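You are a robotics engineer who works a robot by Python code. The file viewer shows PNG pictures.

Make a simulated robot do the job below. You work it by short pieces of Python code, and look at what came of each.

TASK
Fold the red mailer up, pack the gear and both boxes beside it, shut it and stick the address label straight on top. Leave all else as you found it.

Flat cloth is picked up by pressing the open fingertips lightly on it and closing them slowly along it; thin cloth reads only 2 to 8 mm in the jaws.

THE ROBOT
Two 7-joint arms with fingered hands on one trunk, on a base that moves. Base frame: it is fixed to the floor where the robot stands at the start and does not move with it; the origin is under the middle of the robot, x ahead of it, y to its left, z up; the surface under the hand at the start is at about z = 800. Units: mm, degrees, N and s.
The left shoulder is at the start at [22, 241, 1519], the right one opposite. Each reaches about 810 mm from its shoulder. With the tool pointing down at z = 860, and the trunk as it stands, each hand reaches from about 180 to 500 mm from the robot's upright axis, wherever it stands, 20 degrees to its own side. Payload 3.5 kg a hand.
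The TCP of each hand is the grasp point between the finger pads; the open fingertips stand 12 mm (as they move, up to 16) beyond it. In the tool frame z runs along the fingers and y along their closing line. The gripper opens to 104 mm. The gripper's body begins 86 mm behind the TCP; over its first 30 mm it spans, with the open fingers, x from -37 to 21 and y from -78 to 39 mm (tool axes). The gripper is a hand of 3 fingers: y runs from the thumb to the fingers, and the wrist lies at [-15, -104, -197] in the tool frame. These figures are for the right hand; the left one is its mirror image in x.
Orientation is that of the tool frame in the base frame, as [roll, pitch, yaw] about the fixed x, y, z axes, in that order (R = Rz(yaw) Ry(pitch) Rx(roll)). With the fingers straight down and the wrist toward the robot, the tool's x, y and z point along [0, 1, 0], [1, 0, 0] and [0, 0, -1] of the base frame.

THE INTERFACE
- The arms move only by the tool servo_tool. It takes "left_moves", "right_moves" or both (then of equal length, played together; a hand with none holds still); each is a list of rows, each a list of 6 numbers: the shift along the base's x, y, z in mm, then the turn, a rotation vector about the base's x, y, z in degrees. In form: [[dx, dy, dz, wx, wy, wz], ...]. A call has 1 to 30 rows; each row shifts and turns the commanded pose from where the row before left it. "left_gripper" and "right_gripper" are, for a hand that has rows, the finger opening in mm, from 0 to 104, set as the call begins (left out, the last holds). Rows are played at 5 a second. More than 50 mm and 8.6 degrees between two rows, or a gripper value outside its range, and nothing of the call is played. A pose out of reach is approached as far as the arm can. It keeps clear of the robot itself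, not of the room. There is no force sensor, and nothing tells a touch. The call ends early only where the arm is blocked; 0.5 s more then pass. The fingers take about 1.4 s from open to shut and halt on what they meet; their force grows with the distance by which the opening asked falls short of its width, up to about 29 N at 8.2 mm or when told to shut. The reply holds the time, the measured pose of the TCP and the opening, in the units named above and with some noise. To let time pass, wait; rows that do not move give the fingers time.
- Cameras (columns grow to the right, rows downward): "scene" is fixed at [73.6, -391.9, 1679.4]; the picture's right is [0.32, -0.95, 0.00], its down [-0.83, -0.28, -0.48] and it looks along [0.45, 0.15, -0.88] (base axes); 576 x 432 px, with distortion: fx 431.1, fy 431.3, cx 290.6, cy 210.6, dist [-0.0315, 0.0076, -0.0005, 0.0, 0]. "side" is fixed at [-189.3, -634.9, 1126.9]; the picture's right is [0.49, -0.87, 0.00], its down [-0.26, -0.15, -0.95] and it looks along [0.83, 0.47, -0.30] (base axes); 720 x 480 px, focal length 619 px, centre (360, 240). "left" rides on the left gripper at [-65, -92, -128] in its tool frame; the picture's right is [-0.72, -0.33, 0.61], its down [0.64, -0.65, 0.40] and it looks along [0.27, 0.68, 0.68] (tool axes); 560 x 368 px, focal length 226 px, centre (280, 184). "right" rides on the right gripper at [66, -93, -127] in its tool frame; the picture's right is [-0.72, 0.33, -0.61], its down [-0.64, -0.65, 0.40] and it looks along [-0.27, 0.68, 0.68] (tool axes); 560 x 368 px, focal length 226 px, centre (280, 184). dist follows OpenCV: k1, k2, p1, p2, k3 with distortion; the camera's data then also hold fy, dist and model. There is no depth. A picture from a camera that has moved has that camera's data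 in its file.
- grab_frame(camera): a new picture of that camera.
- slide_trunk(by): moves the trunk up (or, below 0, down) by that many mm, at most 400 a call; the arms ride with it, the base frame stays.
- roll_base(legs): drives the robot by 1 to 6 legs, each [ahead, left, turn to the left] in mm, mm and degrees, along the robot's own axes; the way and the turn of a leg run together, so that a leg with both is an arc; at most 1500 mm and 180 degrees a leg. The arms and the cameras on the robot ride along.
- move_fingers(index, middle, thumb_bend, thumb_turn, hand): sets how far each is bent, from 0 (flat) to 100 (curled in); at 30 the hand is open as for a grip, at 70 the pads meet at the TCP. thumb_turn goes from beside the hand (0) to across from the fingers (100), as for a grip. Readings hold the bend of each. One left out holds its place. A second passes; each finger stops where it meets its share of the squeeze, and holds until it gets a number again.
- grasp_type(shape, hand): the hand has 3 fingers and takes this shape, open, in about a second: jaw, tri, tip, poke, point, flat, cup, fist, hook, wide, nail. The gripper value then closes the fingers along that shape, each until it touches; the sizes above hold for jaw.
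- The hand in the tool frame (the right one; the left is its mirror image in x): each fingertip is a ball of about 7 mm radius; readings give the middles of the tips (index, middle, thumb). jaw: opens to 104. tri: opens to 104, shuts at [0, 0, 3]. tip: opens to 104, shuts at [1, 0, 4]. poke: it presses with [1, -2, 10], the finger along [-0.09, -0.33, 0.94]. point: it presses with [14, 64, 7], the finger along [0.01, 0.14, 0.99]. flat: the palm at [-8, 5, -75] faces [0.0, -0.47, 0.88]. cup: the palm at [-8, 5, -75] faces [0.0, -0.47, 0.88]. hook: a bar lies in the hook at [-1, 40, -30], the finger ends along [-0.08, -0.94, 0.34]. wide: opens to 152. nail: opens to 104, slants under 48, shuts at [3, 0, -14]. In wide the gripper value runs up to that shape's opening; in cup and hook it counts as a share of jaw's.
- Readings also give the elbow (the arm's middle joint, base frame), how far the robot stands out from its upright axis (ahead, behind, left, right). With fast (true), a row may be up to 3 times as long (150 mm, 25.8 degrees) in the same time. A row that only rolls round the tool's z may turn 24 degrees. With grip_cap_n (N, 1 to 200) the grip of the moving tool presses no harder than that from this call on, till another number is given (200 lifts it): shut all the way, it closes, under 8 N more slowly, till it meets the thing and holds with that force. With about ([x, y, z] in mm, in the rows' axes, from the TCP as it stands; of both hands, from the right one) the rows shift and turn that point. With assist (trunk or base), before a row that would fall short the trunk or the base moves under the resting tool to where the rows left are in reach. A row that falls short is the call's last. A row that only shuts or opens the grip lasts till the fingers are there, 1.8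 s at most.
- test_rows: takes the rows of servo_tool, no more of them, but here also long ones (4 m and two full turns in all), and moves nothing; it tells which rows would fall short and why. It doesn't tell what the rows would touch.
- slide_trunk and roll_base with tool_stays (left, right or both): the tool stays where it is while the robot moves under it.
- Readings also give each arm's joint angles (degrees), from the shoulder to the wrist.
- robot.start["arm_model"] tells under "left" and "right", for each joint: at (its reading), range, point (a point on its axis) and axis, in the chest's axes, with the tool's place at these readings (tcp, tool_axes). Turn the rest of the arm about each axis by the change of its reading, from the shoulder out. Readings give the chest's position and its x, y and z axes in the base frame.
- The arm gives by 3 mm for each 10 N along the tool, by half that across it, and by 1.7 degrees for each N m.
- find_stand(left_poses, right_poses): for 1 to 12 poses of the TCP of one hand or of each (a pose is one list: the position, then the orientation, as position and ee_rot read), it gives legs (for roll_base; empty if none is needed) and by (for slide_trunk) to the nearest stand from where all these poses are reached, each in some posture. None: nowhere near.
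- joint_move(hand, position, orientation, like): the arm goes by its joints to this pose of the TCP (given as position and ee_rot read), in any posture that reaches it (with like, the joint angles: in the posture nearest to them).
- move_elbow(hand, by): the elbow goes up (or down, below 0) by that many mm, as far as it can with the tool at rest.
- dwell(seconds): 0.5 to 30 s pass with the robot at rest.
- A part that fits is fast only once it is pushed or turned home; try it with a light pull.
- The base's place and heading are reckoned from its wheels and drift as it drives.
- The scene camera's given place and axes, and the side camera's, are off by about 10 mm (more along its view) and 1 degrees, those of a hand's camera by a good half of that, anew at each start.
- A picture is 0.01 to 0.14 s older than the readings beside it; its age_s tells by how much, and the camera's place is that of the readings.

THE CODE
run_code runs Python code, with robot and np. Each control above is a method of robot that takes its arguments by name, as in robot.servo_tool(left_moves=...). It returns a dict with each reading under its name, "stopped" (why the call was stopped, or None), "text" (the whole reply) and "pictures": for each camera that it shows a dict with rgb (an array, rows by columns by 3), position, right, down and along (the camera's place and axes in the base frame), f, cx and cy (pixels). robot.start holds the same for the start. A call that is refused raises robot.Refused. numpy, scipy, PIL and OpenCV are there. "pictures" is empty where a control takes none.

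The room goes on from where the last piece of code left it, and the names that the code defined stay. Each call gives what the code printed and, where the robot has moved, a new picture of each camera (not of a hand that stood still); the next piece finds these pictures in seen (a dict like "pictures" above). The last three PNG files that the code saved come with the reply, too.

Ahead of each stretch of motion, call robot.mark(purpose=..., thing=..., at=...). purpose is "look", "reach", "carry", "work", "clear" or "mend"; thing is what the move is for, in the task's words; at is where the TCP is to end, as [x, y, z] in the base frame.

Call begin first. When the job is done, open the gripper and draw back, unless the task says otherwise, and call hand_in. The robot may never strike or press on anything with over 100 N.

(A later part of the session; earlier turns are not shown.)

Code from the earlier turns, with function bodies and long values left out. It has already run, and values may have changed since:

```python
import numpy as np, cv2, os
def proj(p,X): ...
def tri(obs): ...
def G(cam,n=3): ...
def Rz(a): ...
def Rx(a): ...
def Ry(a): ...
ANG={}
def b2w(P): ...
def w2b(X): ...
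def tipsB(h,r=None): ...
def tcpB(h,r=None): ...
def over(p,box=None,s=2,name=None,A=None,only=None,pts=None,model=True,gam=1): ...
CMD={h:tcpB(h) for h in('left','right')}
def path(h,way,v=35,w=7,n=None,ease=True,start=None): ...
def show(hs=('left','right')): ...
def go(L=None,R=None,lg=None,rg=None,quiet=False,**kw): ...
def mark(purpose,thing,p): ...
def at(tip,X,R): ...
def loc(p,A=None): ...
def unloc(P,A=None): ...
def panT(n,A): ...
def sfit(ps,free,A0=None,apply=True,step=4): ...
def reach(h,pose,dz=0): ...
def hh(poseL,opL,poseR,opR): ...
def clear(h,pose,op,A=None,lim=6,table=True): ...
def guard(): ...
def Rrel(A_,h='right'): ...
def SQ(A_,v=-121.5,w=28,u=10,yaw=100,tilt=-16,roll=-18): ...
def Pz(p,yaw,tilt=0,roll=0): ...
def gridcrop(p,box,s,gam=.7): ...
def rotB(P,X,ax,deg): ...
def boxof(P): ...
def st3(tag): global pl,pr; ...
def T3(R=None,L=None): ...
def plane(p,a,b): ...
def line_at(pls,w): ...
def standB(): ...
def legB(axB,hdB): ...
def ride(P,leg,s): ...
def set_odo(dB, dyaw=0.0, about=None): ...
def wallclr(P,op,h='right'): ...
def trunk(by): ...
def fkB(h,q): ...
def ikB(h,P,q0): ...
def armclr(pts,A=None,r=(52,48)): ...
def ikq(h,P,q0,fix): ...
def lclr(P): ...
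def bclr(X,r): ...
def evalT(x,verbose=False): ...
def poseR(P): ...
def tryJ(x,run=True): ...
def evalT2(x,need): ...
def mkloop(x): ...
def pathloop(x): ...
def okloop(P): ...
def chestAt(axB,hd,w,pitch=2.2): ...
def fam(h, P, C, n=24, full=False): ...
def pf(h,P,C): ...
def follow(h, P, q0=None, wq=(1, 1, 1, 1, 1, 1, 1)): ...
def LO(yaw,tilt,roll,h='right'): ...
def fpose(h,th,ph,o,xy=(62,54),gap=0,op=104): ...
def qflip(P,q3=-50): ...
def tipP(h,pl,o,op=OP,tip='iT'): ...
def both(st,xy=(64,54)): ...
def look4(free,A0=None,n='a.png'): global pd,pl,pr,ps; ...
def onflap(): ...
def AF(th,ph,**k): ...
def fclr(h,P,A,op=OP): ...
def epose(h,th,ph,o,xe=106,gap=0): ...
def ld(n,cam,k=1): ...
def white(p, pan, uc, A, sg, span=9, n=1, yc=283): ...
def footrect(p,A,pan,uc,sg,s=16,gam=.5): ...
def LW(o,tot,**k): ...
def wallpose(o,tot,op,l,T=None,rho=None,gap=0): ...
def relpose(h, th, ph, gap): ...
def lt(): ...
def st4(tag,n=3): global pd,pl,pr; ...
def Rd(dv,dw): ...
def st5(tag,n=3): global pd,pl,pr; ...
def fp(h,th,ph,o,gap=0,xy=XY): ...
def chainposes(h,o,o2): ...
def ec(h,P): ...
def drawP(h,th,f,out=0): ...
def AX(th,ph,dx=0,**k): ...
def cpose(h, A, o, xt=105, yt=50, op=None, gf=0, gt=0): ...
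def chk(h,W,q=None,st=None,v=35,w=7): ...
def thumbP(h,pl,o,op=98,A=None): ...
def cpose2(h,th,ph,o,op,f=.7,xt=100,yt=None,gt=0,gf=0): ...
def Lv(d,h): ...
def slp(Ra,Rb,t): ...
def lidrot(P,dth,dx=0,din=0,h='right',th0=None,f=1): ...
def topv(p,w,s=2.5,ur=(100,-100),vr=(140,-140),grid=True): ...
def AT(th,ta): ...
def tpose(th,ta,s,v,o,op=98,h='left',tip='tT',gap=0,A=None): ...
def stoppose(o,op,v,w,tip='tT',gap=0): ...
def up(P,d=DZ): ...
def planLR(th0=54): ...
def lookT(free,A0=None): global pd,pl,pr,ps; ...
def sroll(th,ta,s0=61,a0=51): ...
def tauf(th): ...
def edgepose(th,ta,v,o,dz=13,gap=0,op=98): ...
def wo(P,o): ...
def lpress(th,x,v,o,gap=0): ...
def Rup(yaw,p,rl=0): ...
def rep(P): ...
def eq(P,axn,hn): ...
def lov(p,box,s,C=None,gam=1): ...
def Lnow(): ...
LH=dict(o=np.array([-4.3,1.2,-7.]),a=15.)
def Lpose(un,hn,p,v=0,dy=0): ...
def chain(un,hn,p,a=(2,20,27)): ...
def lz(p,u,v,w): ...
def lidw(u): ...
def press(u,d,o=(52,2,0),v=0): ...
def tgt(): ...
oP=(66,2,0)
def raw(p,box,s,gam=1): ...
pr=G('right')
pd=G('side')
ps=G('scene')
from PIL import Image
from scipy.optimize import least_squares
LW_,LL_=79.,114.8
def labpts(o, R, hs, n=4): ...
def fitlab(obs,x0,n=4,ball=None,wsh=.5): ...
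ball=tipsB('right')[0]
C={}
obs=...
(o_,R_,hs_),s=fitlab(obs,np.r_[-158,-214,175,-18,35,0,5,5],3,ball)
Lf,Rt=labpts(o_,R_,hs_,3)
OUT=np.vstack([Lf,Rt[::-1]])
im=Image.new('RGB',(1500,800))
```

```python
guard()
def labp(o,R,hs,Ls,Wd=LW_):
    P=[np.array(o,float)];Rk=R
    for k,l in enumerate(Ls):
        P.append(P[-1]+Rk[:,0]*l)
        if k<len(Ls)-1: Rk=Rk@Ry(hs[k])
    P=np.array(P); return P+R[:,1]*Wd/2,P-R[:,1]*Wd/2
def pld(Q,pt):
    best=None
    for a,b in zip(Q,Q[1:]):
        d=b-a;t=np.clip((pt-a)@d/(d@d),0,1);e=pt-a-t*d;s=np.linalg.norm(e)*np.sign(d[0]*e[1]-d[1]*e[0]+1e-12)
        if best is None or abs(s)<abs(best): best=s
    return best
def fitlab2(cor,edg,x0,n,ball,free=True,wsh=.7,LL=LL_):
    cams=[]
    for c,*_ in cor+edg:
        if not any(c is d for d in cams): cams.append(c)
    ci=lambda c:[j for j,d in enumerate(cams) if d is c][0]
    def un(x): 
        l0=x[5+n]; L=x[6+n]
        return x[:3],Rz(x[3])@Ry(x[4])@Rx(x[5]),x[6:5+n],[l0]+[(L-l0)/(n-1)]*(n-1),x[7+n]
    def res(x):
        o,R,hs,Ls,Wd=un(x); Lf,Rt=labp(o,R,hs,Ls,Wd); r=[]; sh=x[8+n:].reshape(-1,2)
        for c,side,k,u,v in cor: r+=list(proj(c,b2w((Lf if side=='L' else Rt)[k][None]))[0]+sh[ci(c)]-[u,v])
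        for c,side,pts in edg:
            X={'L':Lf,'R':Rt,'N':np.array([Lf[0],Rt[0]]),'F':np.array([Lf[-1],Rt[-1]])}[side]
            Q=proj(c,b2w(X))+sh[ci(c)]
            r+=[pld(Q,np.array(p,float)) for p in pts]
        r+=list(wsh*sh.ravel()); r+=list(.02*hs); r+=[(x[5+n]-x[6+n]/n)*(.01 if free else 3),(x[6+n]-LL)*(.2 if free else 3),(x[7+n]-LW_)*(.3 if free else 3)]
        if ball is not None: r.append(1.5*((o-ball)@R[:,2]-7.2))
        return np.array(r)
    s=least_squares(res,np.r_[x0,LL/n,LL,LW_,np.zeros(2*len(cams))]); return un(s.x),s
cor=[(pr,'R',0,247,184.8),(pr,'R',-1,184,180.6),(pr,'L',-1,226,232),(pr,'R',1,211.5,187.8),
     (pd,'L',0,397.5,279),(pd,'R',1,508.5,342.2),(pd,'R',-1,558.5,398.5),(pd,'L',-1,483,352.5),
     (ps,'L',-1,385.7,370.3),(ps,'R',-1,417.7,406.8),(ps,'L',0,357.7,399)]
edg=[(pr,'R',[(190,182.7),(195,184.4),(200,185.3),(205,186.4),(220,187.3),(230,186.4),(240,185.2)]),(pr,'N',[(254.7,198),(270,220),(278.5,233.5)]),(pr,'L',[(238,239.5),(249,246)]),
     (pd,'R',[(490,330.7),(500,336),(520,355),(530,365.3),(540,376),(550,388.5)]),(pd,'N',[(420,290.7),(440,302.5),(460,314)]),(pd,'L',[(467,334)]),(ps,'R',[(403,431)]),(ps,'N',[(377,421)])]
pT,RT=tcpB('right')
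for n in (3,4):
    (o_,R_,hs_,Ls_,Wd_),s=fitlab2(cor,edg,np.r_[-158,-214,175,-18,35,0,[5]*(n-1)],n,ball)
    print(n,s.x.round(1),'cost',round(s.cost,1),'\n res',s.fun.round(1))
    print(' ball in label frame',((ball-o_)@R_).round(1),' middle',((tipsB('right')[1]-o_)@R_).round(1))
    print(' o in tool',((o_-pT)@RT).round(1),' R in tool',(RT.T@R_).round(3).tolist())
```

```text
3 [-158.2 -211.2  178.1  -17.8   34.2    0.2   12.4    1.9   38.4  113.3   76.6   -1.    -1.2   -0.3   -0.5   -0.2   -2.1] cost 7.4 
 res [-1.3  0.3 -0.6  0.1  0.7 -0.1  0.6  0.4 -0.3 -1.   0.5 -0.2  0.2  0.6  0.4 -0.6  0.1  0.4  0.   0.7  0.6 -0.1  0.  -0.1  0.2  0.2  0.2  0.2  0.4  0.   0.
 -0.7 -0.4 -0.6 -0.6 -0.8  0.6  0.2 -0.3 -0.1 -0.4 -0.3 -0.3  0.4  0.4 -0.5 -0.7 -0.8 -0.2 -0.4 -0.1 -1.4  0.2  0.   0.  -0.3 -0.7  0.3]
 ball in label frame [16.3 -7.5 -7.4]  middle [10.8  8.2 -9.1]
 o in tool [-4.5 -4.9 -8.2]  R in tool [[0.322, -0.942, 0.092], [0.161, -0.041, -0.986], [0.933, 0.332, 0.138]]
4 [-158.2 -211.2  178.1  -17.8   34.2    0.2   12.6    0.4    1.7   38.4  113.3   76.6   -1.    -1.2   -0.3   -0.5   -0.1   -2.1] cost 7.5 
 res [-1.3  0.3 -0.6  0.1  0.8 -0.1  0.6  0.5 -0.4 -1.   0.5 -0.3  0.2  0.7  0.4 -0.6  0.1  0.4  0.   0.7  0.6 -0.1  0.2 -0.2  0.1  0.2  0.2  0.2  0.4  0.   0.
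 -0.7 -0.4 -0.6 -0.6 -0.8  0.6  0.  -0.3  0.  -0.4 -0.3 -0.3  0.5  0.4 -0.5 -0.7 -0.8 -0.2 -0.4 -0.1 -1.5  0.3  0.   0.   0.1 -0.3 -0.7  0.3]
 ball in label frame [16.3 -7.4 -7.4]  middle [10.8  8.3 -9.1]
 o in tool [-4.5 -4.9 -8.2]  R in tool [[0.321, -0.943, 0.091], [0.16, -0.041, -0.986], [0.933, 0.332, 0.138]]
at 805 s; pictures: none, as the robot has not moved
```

```python
guard()
(o_,R_,hs_,Ls_,Wd_),s=fitlab2(cor,edg,np.r_[-158,-214,175,-18,35,0,5,5],3,ball)
pT,RT=tcpB('right'); SL=LL_/3
LH2=dict(o=(o_-pT)@RT,R=RT.T@R_); LH2['h']=LH2['o']+LH2['R'][:,0]*SL
def Lp2(uh,hh_,a,v=1.5,dy=0,rl=0):
    R=Rz(ANG['yaw']+dy)@Rx(rl)@Ry(a)@LH2['R'].T
    return at(LH2['h'],loc([uh,v,hh_]),R)
def withbox(P,A0,A1):
    Ra,ta=panT('base',A0);Rb,tb=panT('base',A1); D=Rb@Ra.T
    return (D@(P[0]-ta)+tb,D@P[1])
A_old=dict(ANG)
from scipy.optimize import fsolve
def droop(a1,Fz,k=.113):
    f=lambda x:[k*(x[1]-x[0])-(.5-Fz)*np.cos(np.radians(x[1])),k*(x[0]-a1)-(1.5*np.cos(np.radians(x[0]))+.5*np.cos(np.radians(x[1])))+Fz*(np.cos(np.radians(x[0]))+np.cos(np.radians(x[1])))]
    return fsolve(f,[a1,a1])
print(droop(34.2,0),droop(22,0))
for du,dv,yw in[(-30,-90,-13.5),(-30,-90,-10),(-20,-80,-12)]:
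    A1={**A_old,'du':du,'dv':dv,'yaw':yw}; ANG.update(A1)
    PL=withbox(CMD['left'],A_old,A1); print((du,dv,yw),'L',PL[0].round(),round(reach('left',PL)),chk('left',[PL,press(40,3,oP),press(0,3,oP)]))
    W=[Lp2(-4,135,22),Lp2(-17.3,76,42),Lp2(-20,76,62),Lp2(-60,90,62)]
    print('   R',chk('right',W)); print('   ',[clear('right',w,0,lim=6) for w in W[1:2]],[round(float(np.linalg.norm((w[0]+w[1]@[-15,-104,-197])[:2]-[-518.7,-4.3]))) for w in W])
    print('   hh',[hh(press(u,3,oP),26,W[1],45) for u in(40,5,0,-5)],[hh(press(u,3,oP),26,W[1],20) for u in(5,0,-5)])
    c=loc([-80,-122,0]); print('   corner margin',round(c[0]-(-146.5+.167*c[1]),1))
ANG.update(A_old)
```

```text
[46.27 49.16] [36.13 39.55]
(-30, -90, -13.5) L [ 42. -92.  87.] 551 [([53, -2, -38, 49, -127, 63, 135], 'e', 0.0, 'dq', 7, 'q6', 63), ([49, 0, -40, 59, -127, 66, 136], 'e', 0.0, 'dq', 9, 'q6', 66), ([42, 4, -41, 74, -131, 69, 143], 'e', 0.0, 'dq', 8, 'q6', 68)]
   R [([62, 23, -95, 114, 16, -80, -94], 'e', 0.0, 'dq', 7, 'q6', 80), ([62, 23, -90, 105, 39, -72, -103], 'e', 0.0, 'dq', 8, 'q6', 72), ([65, 21, -81, 92, 67, -76, -118], 'e', 0.0, 'dq', 10, 'q6', 73), ([64, 23, -82, 103, 65, -78, -109], 'e', 0.0, 'dq', 5, 'q6', 77)]
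    [{'i-F': 1.5, 'iT-lid': 2.4, 'i-lid': 2.7, 'mT-lid': 5.1, 'm-lid': 5.3, 'i-tuck': 5.5}] [301, 352, 428, 388]
   hh [('t/tT', 37.2), ('t/tT', 13.4), ('t/tT', 11.8), ('t/tT', 11.0)] [('t/tT', 16.5), ('t/tT', 13.7), ('t/tT', 11.6)]
   corner margin 42.0
(-30, -90, -10) L [ 41. -88.  87.] 544 [([52, -1, -38, 53, -130, 62, 141], 'e', 0.0, 'dq', 5, 'q6', 62), ([48, 0, -40, 62, -130, 65, 141], 'e', 0.0, 'dq', 8, 'q6', 65), ([41, 4, -41, 76, -133, 68, 148], 'e', 0.0, 'dq', 8, 'q6', 67)]
   R [([62, 25, -95, 115, 16, -77, -97], 'e', 0.0, 'dq', 6, 'q6', 77), ([63, 24, -91, 106, 41, -70, -106], 'e', 0.0, 'dq', 8, 'q6', 70), ([66, 21, -83, 92, 70, -75, -121], 'e', 0.0, 'dq', 10, 'q6', 71), ([66, 24, -83, 103, 67, -77, -113], 'e', 0.0, 'dq', 6, 'q6', 76)]
    [{'i-F': 1.5, 'iT-lid': 2.4, 'i-lid': 2.7, 'mT-lid': 5.1, 'm-lid': 5.3, 'i-tuck': 5.5}] [305, 355, 431, 392]
   hh [('t/tT', 37.2), ('t/tT', 13.4), ('t/tT', 11.8), ('t/tT', 11.0)] [('t/tT', 16.5), ('t/tT', 13.7), ('t/tT', 11.6)]
   corner margin 49.3
(-20, -80, -12) L [ 52. -80.  87.] 553 [([54, -1, -37, 48, -127, 62, 135], 'e', 0.0, 'dq', 8, 'q6', 62), ([50, 1, -39, 58, -127, 66, 136], 'e', 0.0, 'dq', 9, 'q6', 66), ([43, 5, -40, 73, -130, 69, 143], 'e', 0.0, 'dq', 8, 'q6', 67)]
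   R [([63, 21, -94, 112, 17, -78, -96], 'e', 0.0, 'dq', 7, 'q6', 78), ([62, 21, -90, 102, 41, -71, -105], 'e', 0.0, 'dq', 8, 'q6', 71), ([66, 18, -81, 89, 68, -76, -121], 'e', 0.0, 'dq', 10, 'q6', 72), ([65, 21, -82, 100, 66, -78, -112], 'e', 0.0, 'dq', 6, 'q6', 77)]
    [{'i-F': 1.5, 'iT-lid': 2.4, 'i-lid': 2.7, 'mT-lid': 5.1, 'm-lid': 5.3, 'i-tuck': 5.5}] [310, 360, 436, 397]
   hh [('t/tT', 37.2), ('t/tT', 13.4), ('t/tT', 11.8), ('t/tT', 11.0)] [('t/tT', 16.5), ('t/tT', 13.7), ('t/tT', 11.6)]
   corner margin 53.4
at 805 s; pictures: none, as the robot has not moved
```

```python
guard()
A1={**A_old,'du':-30,'dv':-88,'yaw':-11.5}
P0=(CMD['left'][0]+[0,0,1.3],CMD['left'][1])
PL=withbox(P0,A_old,A1)
mark('mend','red mailer',PL[0])
go(L=path('left',[(P0[0]+[2,0,0],P0[1]),PL],v=9,w=3))
pr=G('right');pl=G('left');pd=G('side');ps=G('scene')
r=sfit([ps,pd,pr],['du','dv','yaw'],A0=A1); print(r if not isinstance(r,dict) else {k:round(r[k],1) for k in('du','dv','yaw')}); print(ANG)
```

```text
left tcp [ 39.67 -87.66  89.7 ] ytr [-72.49   2.3   -0.2 ] err [-1.86 -0.13  1.75] 0.4 open 26.8 q [51.7, -0.6, -37.7, 53.8, -129.0, 63.0, 139.2]
   tips [[39.3, -108.9, 86.1], [56.4, -104.1, 86.4], [33.6, -68.0, 85.8]] tool [[-6.7, 20.0, 4.4], [11.0, 20.6, 4.1], [0.1, -20.7, 3.1]] [60.0, 60.0, 60.0, 100.0]
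chest [-490.5    -7.71  477.1 ] pitch 4.2 t 806.6
{'du': -70.2, 'dv': -86.6, 'yaw': -18.7} cost 20330 -> 2913
{'du': -70.2, 'dv': -86.6, 'yaw': -18.7}
{'du': -70.16427715225751, 'dv': -86.61912158746784, 'yaw': -18.652248304565344, 'F': 91.07101251760739, 'eFR': 90, 'eFL': 90, 'hz': 1, 'B': 90.0, 'lid': 91.5, 'dR': 91, 'dL': 91, 'eBR': 90, 'tuck': 90, 'eBL': 90, 'oL': 90, 'sL': 90, 'iL': 90, 'oR': 90, 'sR': 90, 'iR': 90}
at 807 s; pictures: scene, left, side
```

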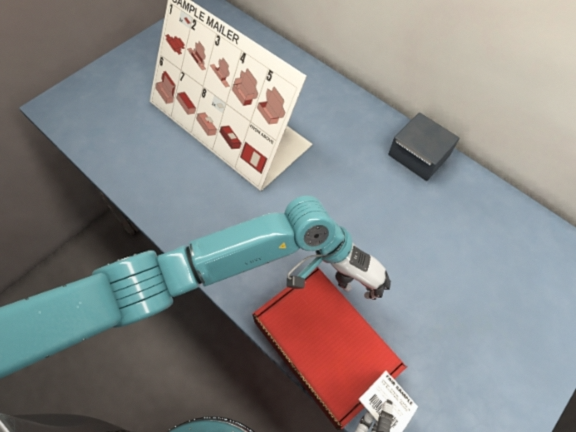

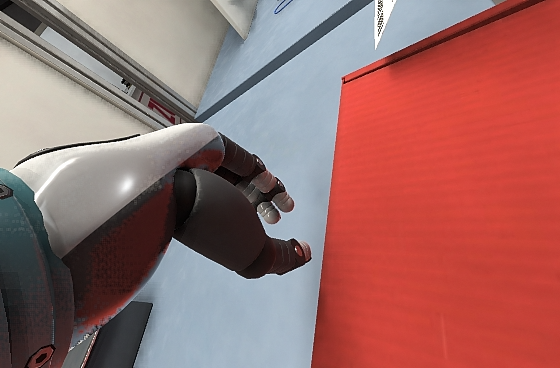

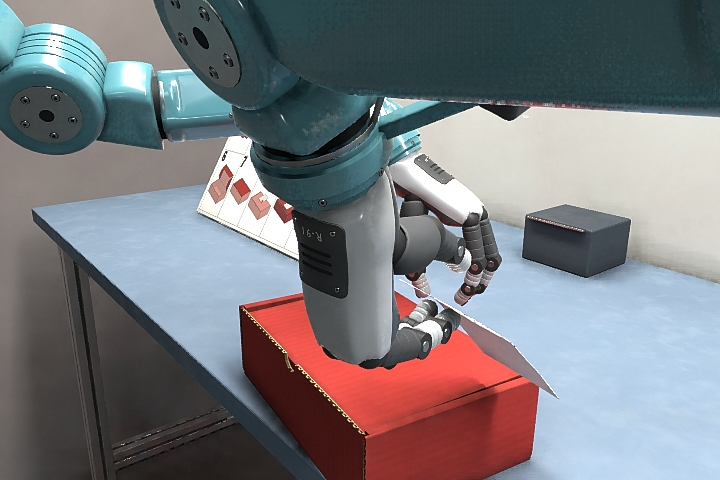

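```python
guard()
show()
for h in('left','right'): CMD[h]=tcpB(h)
def hinge_for(a1,Fz,lift=0,uf=59.2):
    a2,a3=droop(a1,Fz); 
    return uf-SL*(np.cos(np.radians(a2))+np.cos(np.radians(a3))), lidw(uf)+lift+SL*(np.sin(np.radians(a2))+np.sin(np.radians(a3))),a2,a3
for a1,Fz in[(24,0),(24,.3),(26,.6),(28,.9),(30,1.2),(33,1.5),(36,1.7)]: print(a1,Fz,np.round(hinge_for(a1,Fz),1))
uh,h_,_,_=hinge_for(24,0,lift=10)
W=[Lp2(uh,h_,24),Lp2(-17.3,76,42),Lp2(-20,76,62),Lp2(-60,90,62)]
print('R',chk('right',W),[round(float(np.linalg.norm((w[0]+w[1]@[-15,-104,-197])[:2]-[-518.7,-4.3]))) for w in W])
PLh=press(78,-32,oP,12); print(chk('left',[PLh,press(40,3,oP),press(0,3,oP)]),hh(PLh,26,W[0],45))
print(unloc(CMD['right'][0]),unloc(W[0][0]),unloc(CMD['left'][0]),unloc(PLh[0]))
```

```text
left tcp [ 39.67 -87.66  89.7 ] ytr [-72.49   2.3   -0.2 ] err [-1.86 -0.13  1.75] 0.4 open 26.8 q [51.7, -0.6, -37.7, 53.8, -129.0, 63.0, 139.2]
   tips [[39.3, -108.9, 86.1], [56.4, -104.1, 86.4], [33.6, -68.0, 85.8]] tool [[-6.7, 20.0, 4.4], [11.0, 20.6, 4.1], [0.1, -20.7, 3.1]] [60.0, 60.0, 60.0, 100.0]
right tcp [-153.02 -213.38  169.7 ] ytr [167.21 -64.87 -14.73] err [-3.15  0.62 -0.06] 0.17 open 22.7 q [63.3, 53.1, -90.9, 141.2, 30.3, -79.2, -94.0]
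   tips [[-152.0, -219.8, 162.7], [-152.3, -203.1, 164.4], [-135.8, -214.1, 196.8]] tool [[7.1, 5.3, 3.5], [-9.6, 5.5, 3.4], [-2.0, -31.7, 4.5]] [70.0, 71.0, 56.0, 100.0]
chest [-490.5    -7.71  477.1 ] pitch 4.2 t 806.6
24 0 [  0.2 125.4  37.8  41.1]
24 0.3 [ -3.5 120.5  34.2  35.7]
26 0.6 [ -6.  116.8  32.   31.2]
28 0.9 [ -8.4 112.5  29.4  26.3]
30 1.2 [-10.8 107.4  26.6  20.8]
33 1.5 [-12.4 103.1  24.5  16. ]
36 1.7 [-12.9 101.4  24.1  13.8]
R [([60, 20, -95, 118, 15, -90, -87], 'e', 0.0, 'dq', 7, 'q6', 83), ([58, 22, -90, 112, 33, -80, -93], 'e', 0.0, 'dq', 6, 'q6', 80), ([60, 22, -80, 102, 61, -79, -105], 'e', 0.0, 'dq', 10, 'q6', 79), ([60, 22, -81, 111, 59, -82, -98], 'e', 0.0, 'dq', 5, 'q6', 81)] [267, 308, 384, 344]
[([53, 0, -39, 61, -124, 72, 134], 'e', 0.0, 'dq', 5, 'q6', 68), ([44, 3, -41, 70, -127, 70, 138], 'e', 0.0, 'dq', 5, 'q6', 70), ([38, 7, -42, 83, -130, 72, 143], 'e', 0.0, 'dq', 7, 'q6', 71)] ('t/tT', 70.1)
[ -37.96 -146.6   169.7 ] [-27.14  -0.21 143.91] [104.39  34.14  89.7 ] [ 78.    12.   122.74]
at 807 s; pictures: none, as the robot has not moved
```

```python
guard()
uh,h_,_,_=hinge_for(24,0,lift=10); PRh=Lp2(uh,h_,24)
mark('carry','address label',PRh[0])
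Rw=path('right',[(wo(PRh,(-3,-50,14))[0],slp(CMD['right'][1],PRh[1],.8)),PRh],v=22,w=4)
Lw=path('left',[(loc([98,28,112]),slp(CMD['left'][1],PLh[1],.5)),PLh],n=len(Rw))
go(L=Lw,R=Rw)
pr=G('right');pl=G('left');pd=G('side');ps=G('scene')
def labnow(hs):
    pT,RT=tcpB('right'); Lf,Rt=labp(pT+RT@LH2['o'],RT@LH2['R'],hs,[SL]*3); return np.vstack([Lf,Rt[::-1]])
OUT=labnow([13.8,3.3]); print(unloc(OUT).round(1))
def bx(p,X,m=20):
    q=proj(p,b2w(X)); h,w=p['rgb'].shape[:2]
    return np.array([max(0,q[:,0].min()-m),max(0,q[:,1].min()-m),min(w,q[:,0].max()+m),min(h,q[:,1].max()+m)]).astype(int)
def sheet(cams,X,name,size=700,m=20,outl=True):
    im=Image.new('RGB',(size*len(cams),size))
    for i,p in enumerate(cams):
        b=bx(p,X,m); s=max(1,int(size/max(b[2]-b[0],b[3]-b[1]))); im.paste(lov(p,b,s,X) if outl else raw(p,tuple(b),s),(size*i,0))
    im.save(name)
sheet([ps,pd],OUT,'a_s.png',800); sheet([pr,pl],OUT,'a_r.png',800)
```

```text
left tcp [  7.49 -99.83 121.6 ] ytr [-84.91   1.8    0.4 ] err [-0.08  0.37 -1.14] 0.51 open 26.8 q [52.6, 0.2, -39.5, 61.1, -124.2, 72.1, 134.2]
   tips [[2.6, -120.5, 117.8], [20.3, -119.5, 118.2], [5.8, -79.3, 117.9]] tool [[-6.7, 20.0, 4.4], [11.0, 20.6, 4.1], [0.1, -20.7, 3.1]] [60.0, 60.0, 60.0, 100.0]
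right tcp [-93.99 -79.67 146.3 ] ytr [170.2  -75.35 -10.74] err [ 1.95 -1.53  2.39] 0.3 open 22.7 q [59.9, 19.9, -94.8, 118.2, 15.0, -90.2, -87.6]
   tips [[-91.8, -86.5, 140.0], [-92.2, -69.8, 140.6], [-81.8, -78.9, 175.9]] tool [[7.1, 5.3, 3.5], [-9.6, 5.5, 3.4], [-2.0, -31.7, 4.5]] [70.0, 71.0, 56.0, 100.0]
chest [-490.54   -7.51  477.1 ] pitch 4.2 t 808.8
[[-32.4  40.2 153.3]
 [  2.6  40.1 137.9]
 [ 33.   40.1 114.6]
 [ 61.9  40.1  89.6]
 [ 61.8 -38.9  89.5]
 [ 32.8 -38.9 114.5]
 [  2.5 -38.9 137.8]
 [-32.6 -38.8 153.2]]
at 809 s; pictures: scene, right, left, side, a_s.png, a_r.png
```

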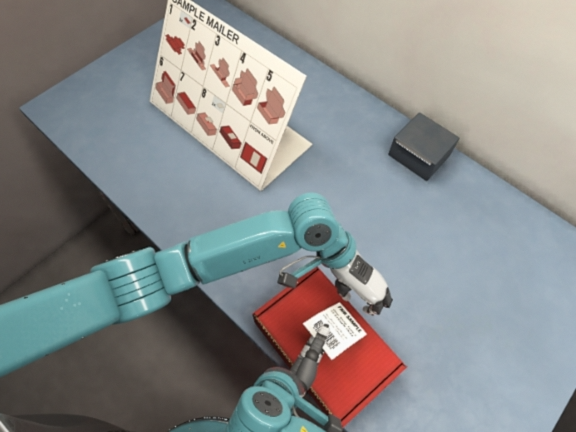

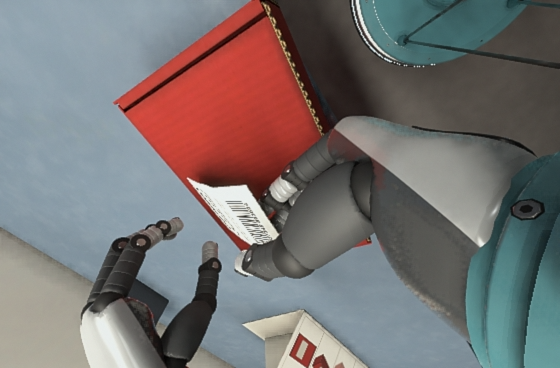

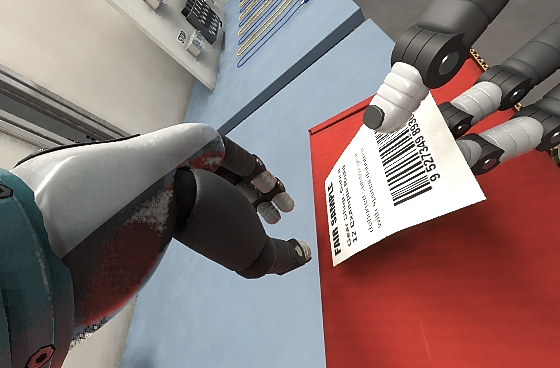

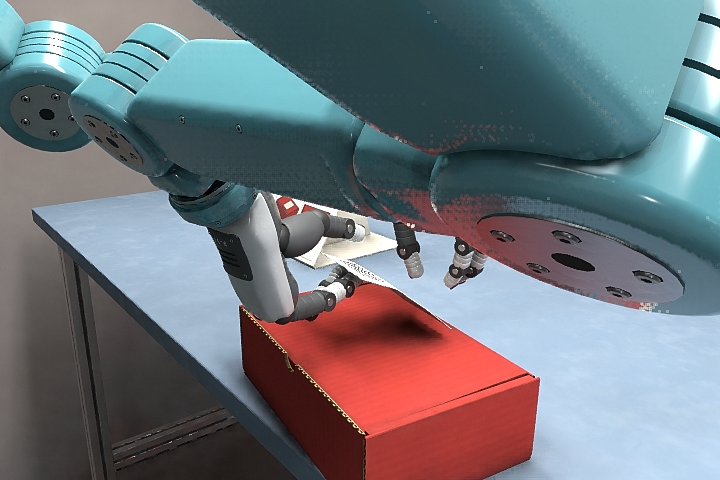

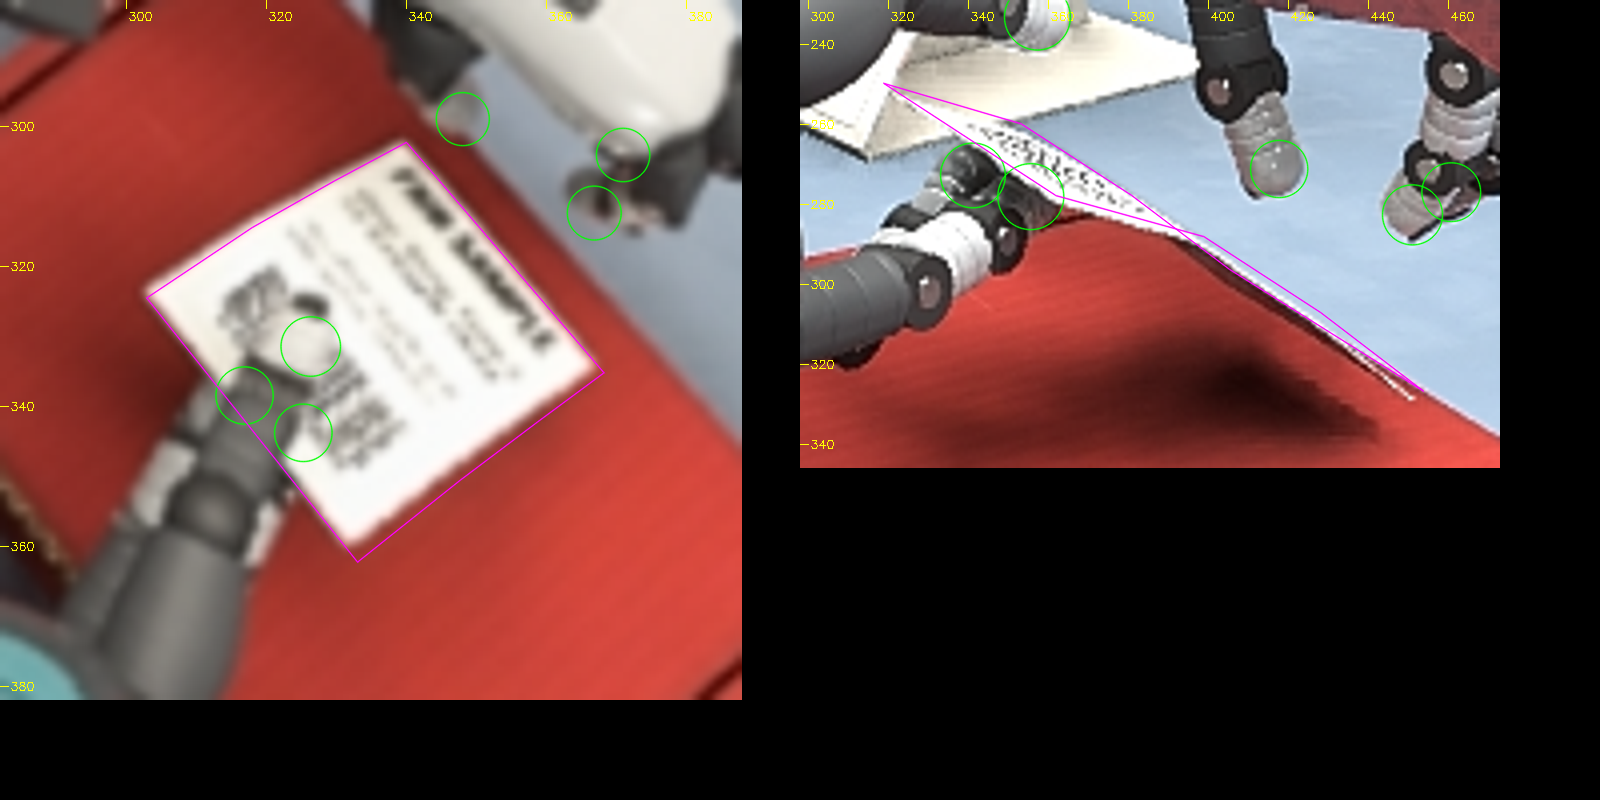

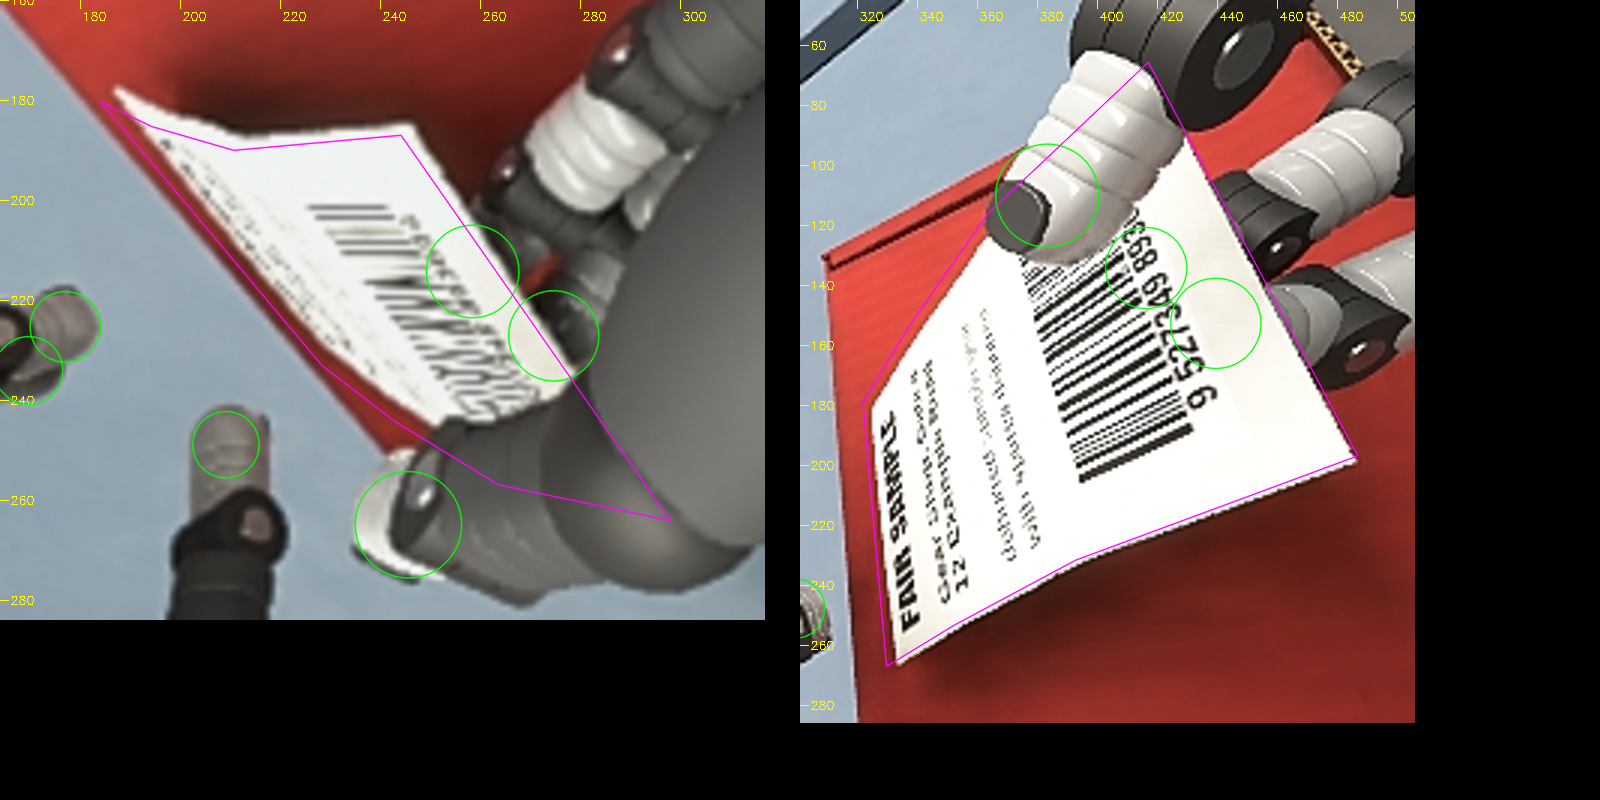

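```python
guard()
for h in('left','right'): CMD[h]=tcpB(h)
Wl=[Lp2(u+.5,h,a) for u,h,a in[(.2,124.5,24),(-6,116.8,26.5),(-10.8,107,30),(-14.9,93,36),(-16.5,84.7,39.5),(-17.3,77,43)]]
print(clear('right',Wl[-1],0,lim=6))
mark('carry','address label',Wl[-1][0])
Rw=path('right',Wl,v=6,w=3)
Lw=path('left',[press(70,-31,oP,10),press(52,-25,oP,4),press(36,-12,oP,1.5)],n=len(Rw))
print(len(Rw),min(hh(a,26,b,45)[1] for a,b in zip(Lw,Rw)))
go(L=Lw,R=Rw)
pr=G('right');pl=G('left');pd=G('side');ps=G('scene')
OUT=labnow([-43,0]); print(unloc(OUT).round(1))
sheet([ps,pd],tgt(),'a_s.png',800,30); sheet([pr,pl],OUT,'a_r.png',800)
```

```text
{'i-F': 3.6, 'iT-lid': 3.8, 'i-lid': 4.2}
12 34.6
left tcp [-34.63 -97.59 103.4 ] ytr [-84.29   2.1   -0.2 ] err [ 0.94 -0.88  1.83] 0.42 open 26.8 q [44.7, 3.7, -41.4, 73.9, -127.3, 72.1, 140.6]
   tips [[-39.3, -118.3, 99.8], [-21.6, -117.1, 100.0], [-36.6, -77.1, 99.5]] tool [[-6.7, 20.0, 4.4], [11.0, 20.6, 4.1], [0.1, -20.7, 3.1]] [60.0, 60.0, 60.0, 100.0]
right tcp [-107.42  -72.34   92.  ] ytr [165.5  -55.95 -16.04] err [ 0.54  1.74 -1.97] 0.26 open 22.6 q [57.8, 21.5, -89.2, 111.0, 34.4, -79.8, -93.3]
   tips [[-106.6, -78.8, 85.5], [-108.2, -62.0, 90.0], [-86.4, -74.5, 116.2]] tool [[7.4, 4.0, 3.7], [-9.9, 3.5, 1.1], [-2.0, -31.7, 4.5]] [71.0, 71.0, 56.0, 100.0]
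chest [-490.6    -7.73  477.2 ] pitch 4.2 t 811.8
[[-44.8  42.8 101.2]
 [-17.   42.9  75. ]
 [ 21.3  42.9  74.8]
 [ 59.6  43.   74.7]
 [ 59.7 -36.   74.6]
 [ 21.4 -36.1  74.7]
 [-16.9 -36.1  74.9]
 [-44.7 -36.2 101.1]]
at 812 s; pictures: scene, right, left, side, a_s.png, a_r.png
```

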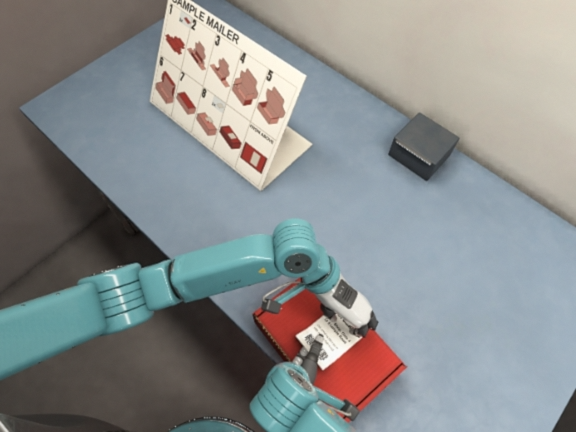

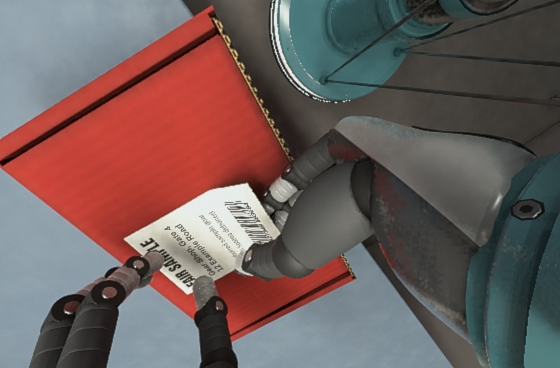

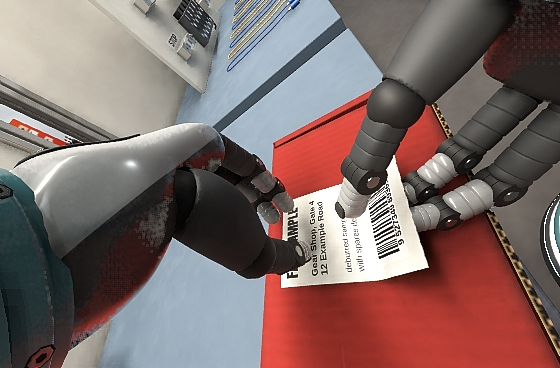

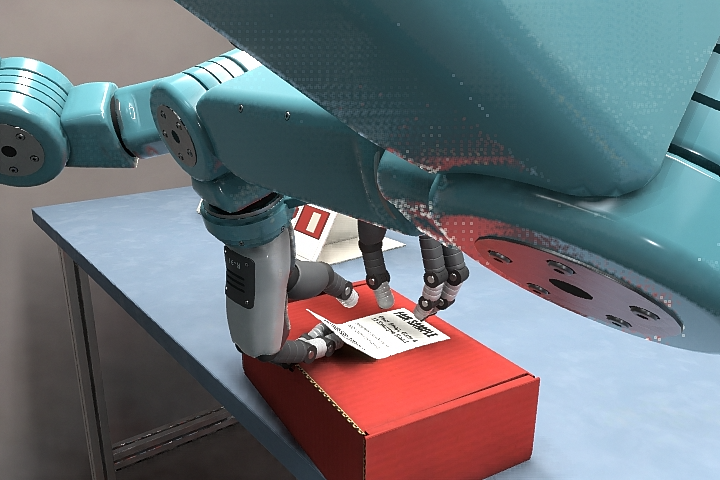

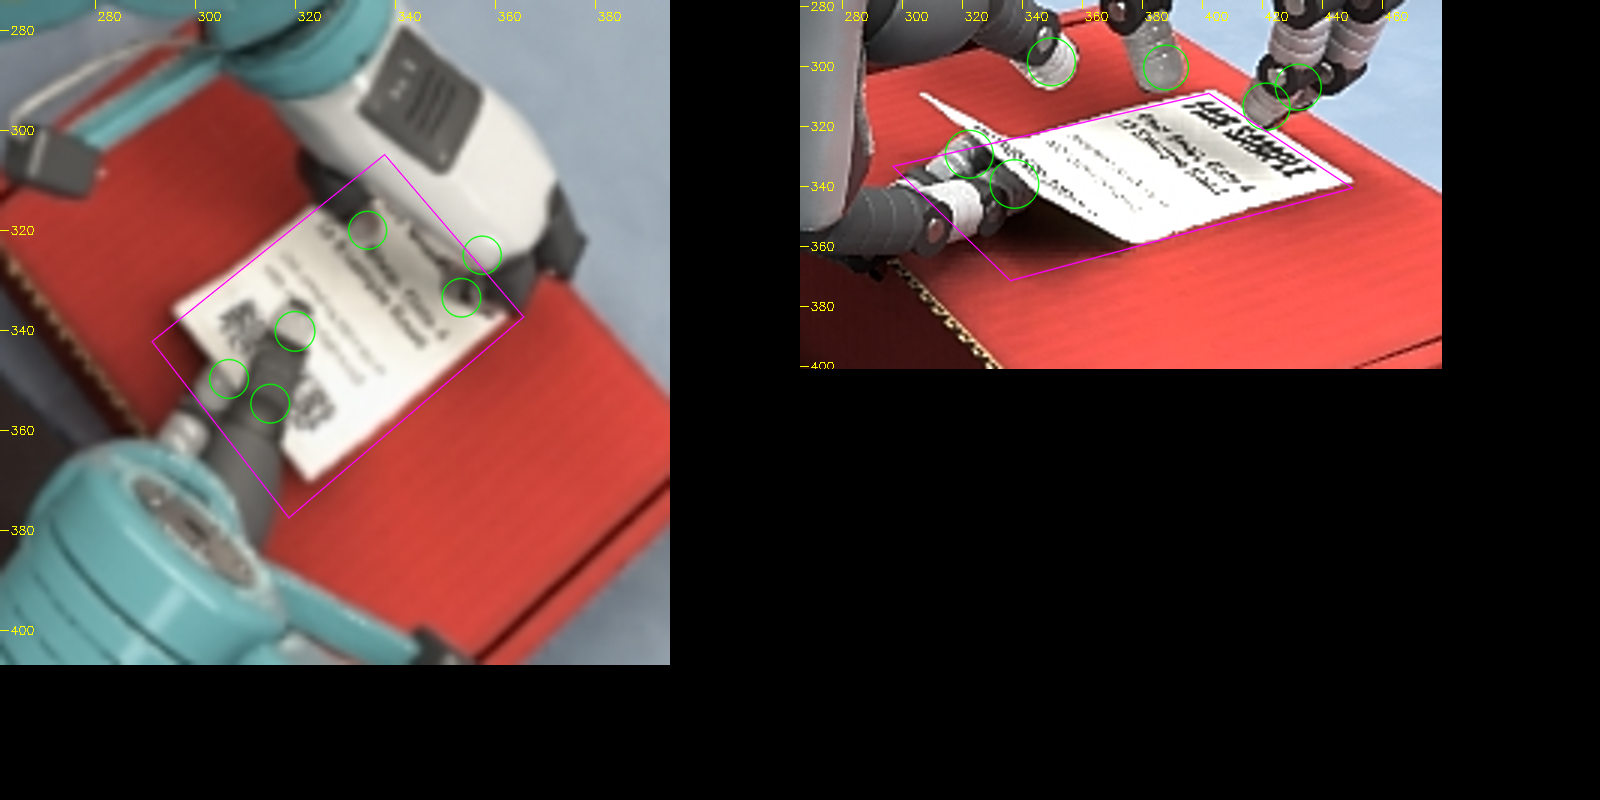

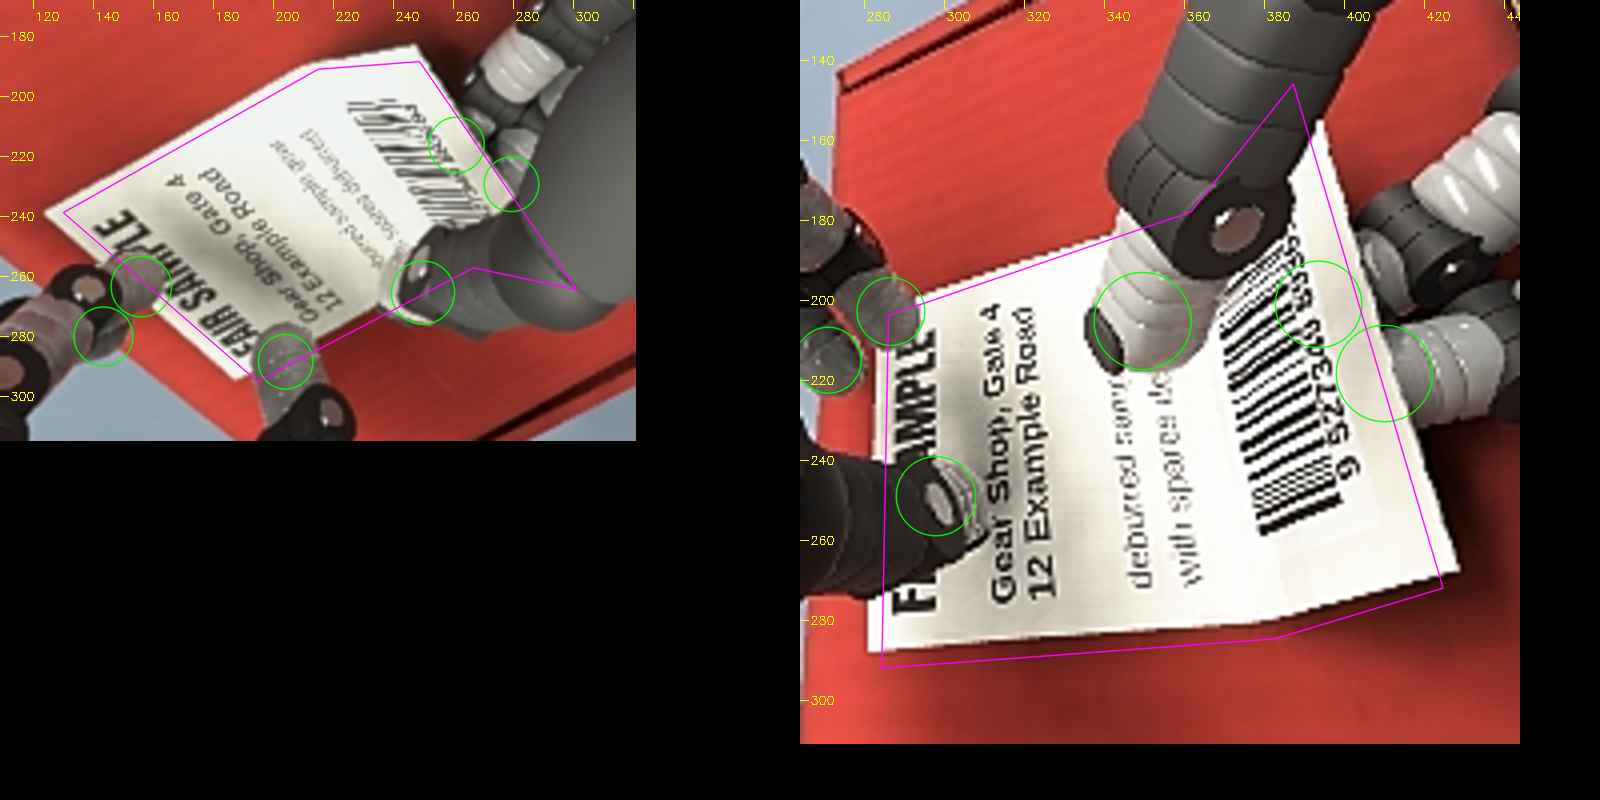

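```python
guard()
CMD['left']=tcpB('left')
P1=press(36,6,oP,1.5)
mark('work','address label',P1[0])
go(L=[press(36,-6,oP,1.5),press(36,0,oP,1.5),press(36,3.5,oP,1.5),P1,P1])
show(['right'])
pr=G('right');pl=G('left');pd=G('side');ps=G('scene')
sheet([ps,pd],tgt(),'a_s.png',800,30); sheet([pr,pl],tgt(),'a_r.png',800)
```

```text
left tcp [-34.85 -96.2   88.4 ] ytr [-85.    1.7   0. ] err [0.72 0.51 4.83] 0.46 open 27.1 q [44.2, 3.4, -41.9, 71.7, -127.1, 70.5, 138.4]
   tips [[-39.8, -116.8, 84.6], [-22.1, -115.9, 84.9], [-36.5, -75.7, 84.7]] tool [[-6.7, 20.0, 4.4], [11.0, 20.6, 4.1], [0.1, -20.7, 3.1]] [60.0, 60.0, 60.0, 100.0]
chest [-490.61   -8.56  476.3 ] pitch 4.1 t 813.3
right tcp [-108.    -72.07   91.9 ] ytr [165.64 -55.98 -15.87] err [-0.03  2.01 -2.07] 0.22 open 22.6 q [57.8, 21.5, -89.2, 111.0, 34.5, -79.7, -93.3]
   tips [[-107.9, -77.9, 84.7], [-108.8, -61.7, 89.9], [-87.0, -74.2, 116.1]] tool [[6.9, 5.1, 3.6], [-9.9, 3.5, 1.1], [-2.0, -31.7, 4.5]] [70.0, 71.0, 56.0, 100.0]
chest [-490.61   -8.56  476.3 ] pitch 4.1 t 813.3
at 813 s; pictures: scene, left, side, a_s.png, a_r.png
```

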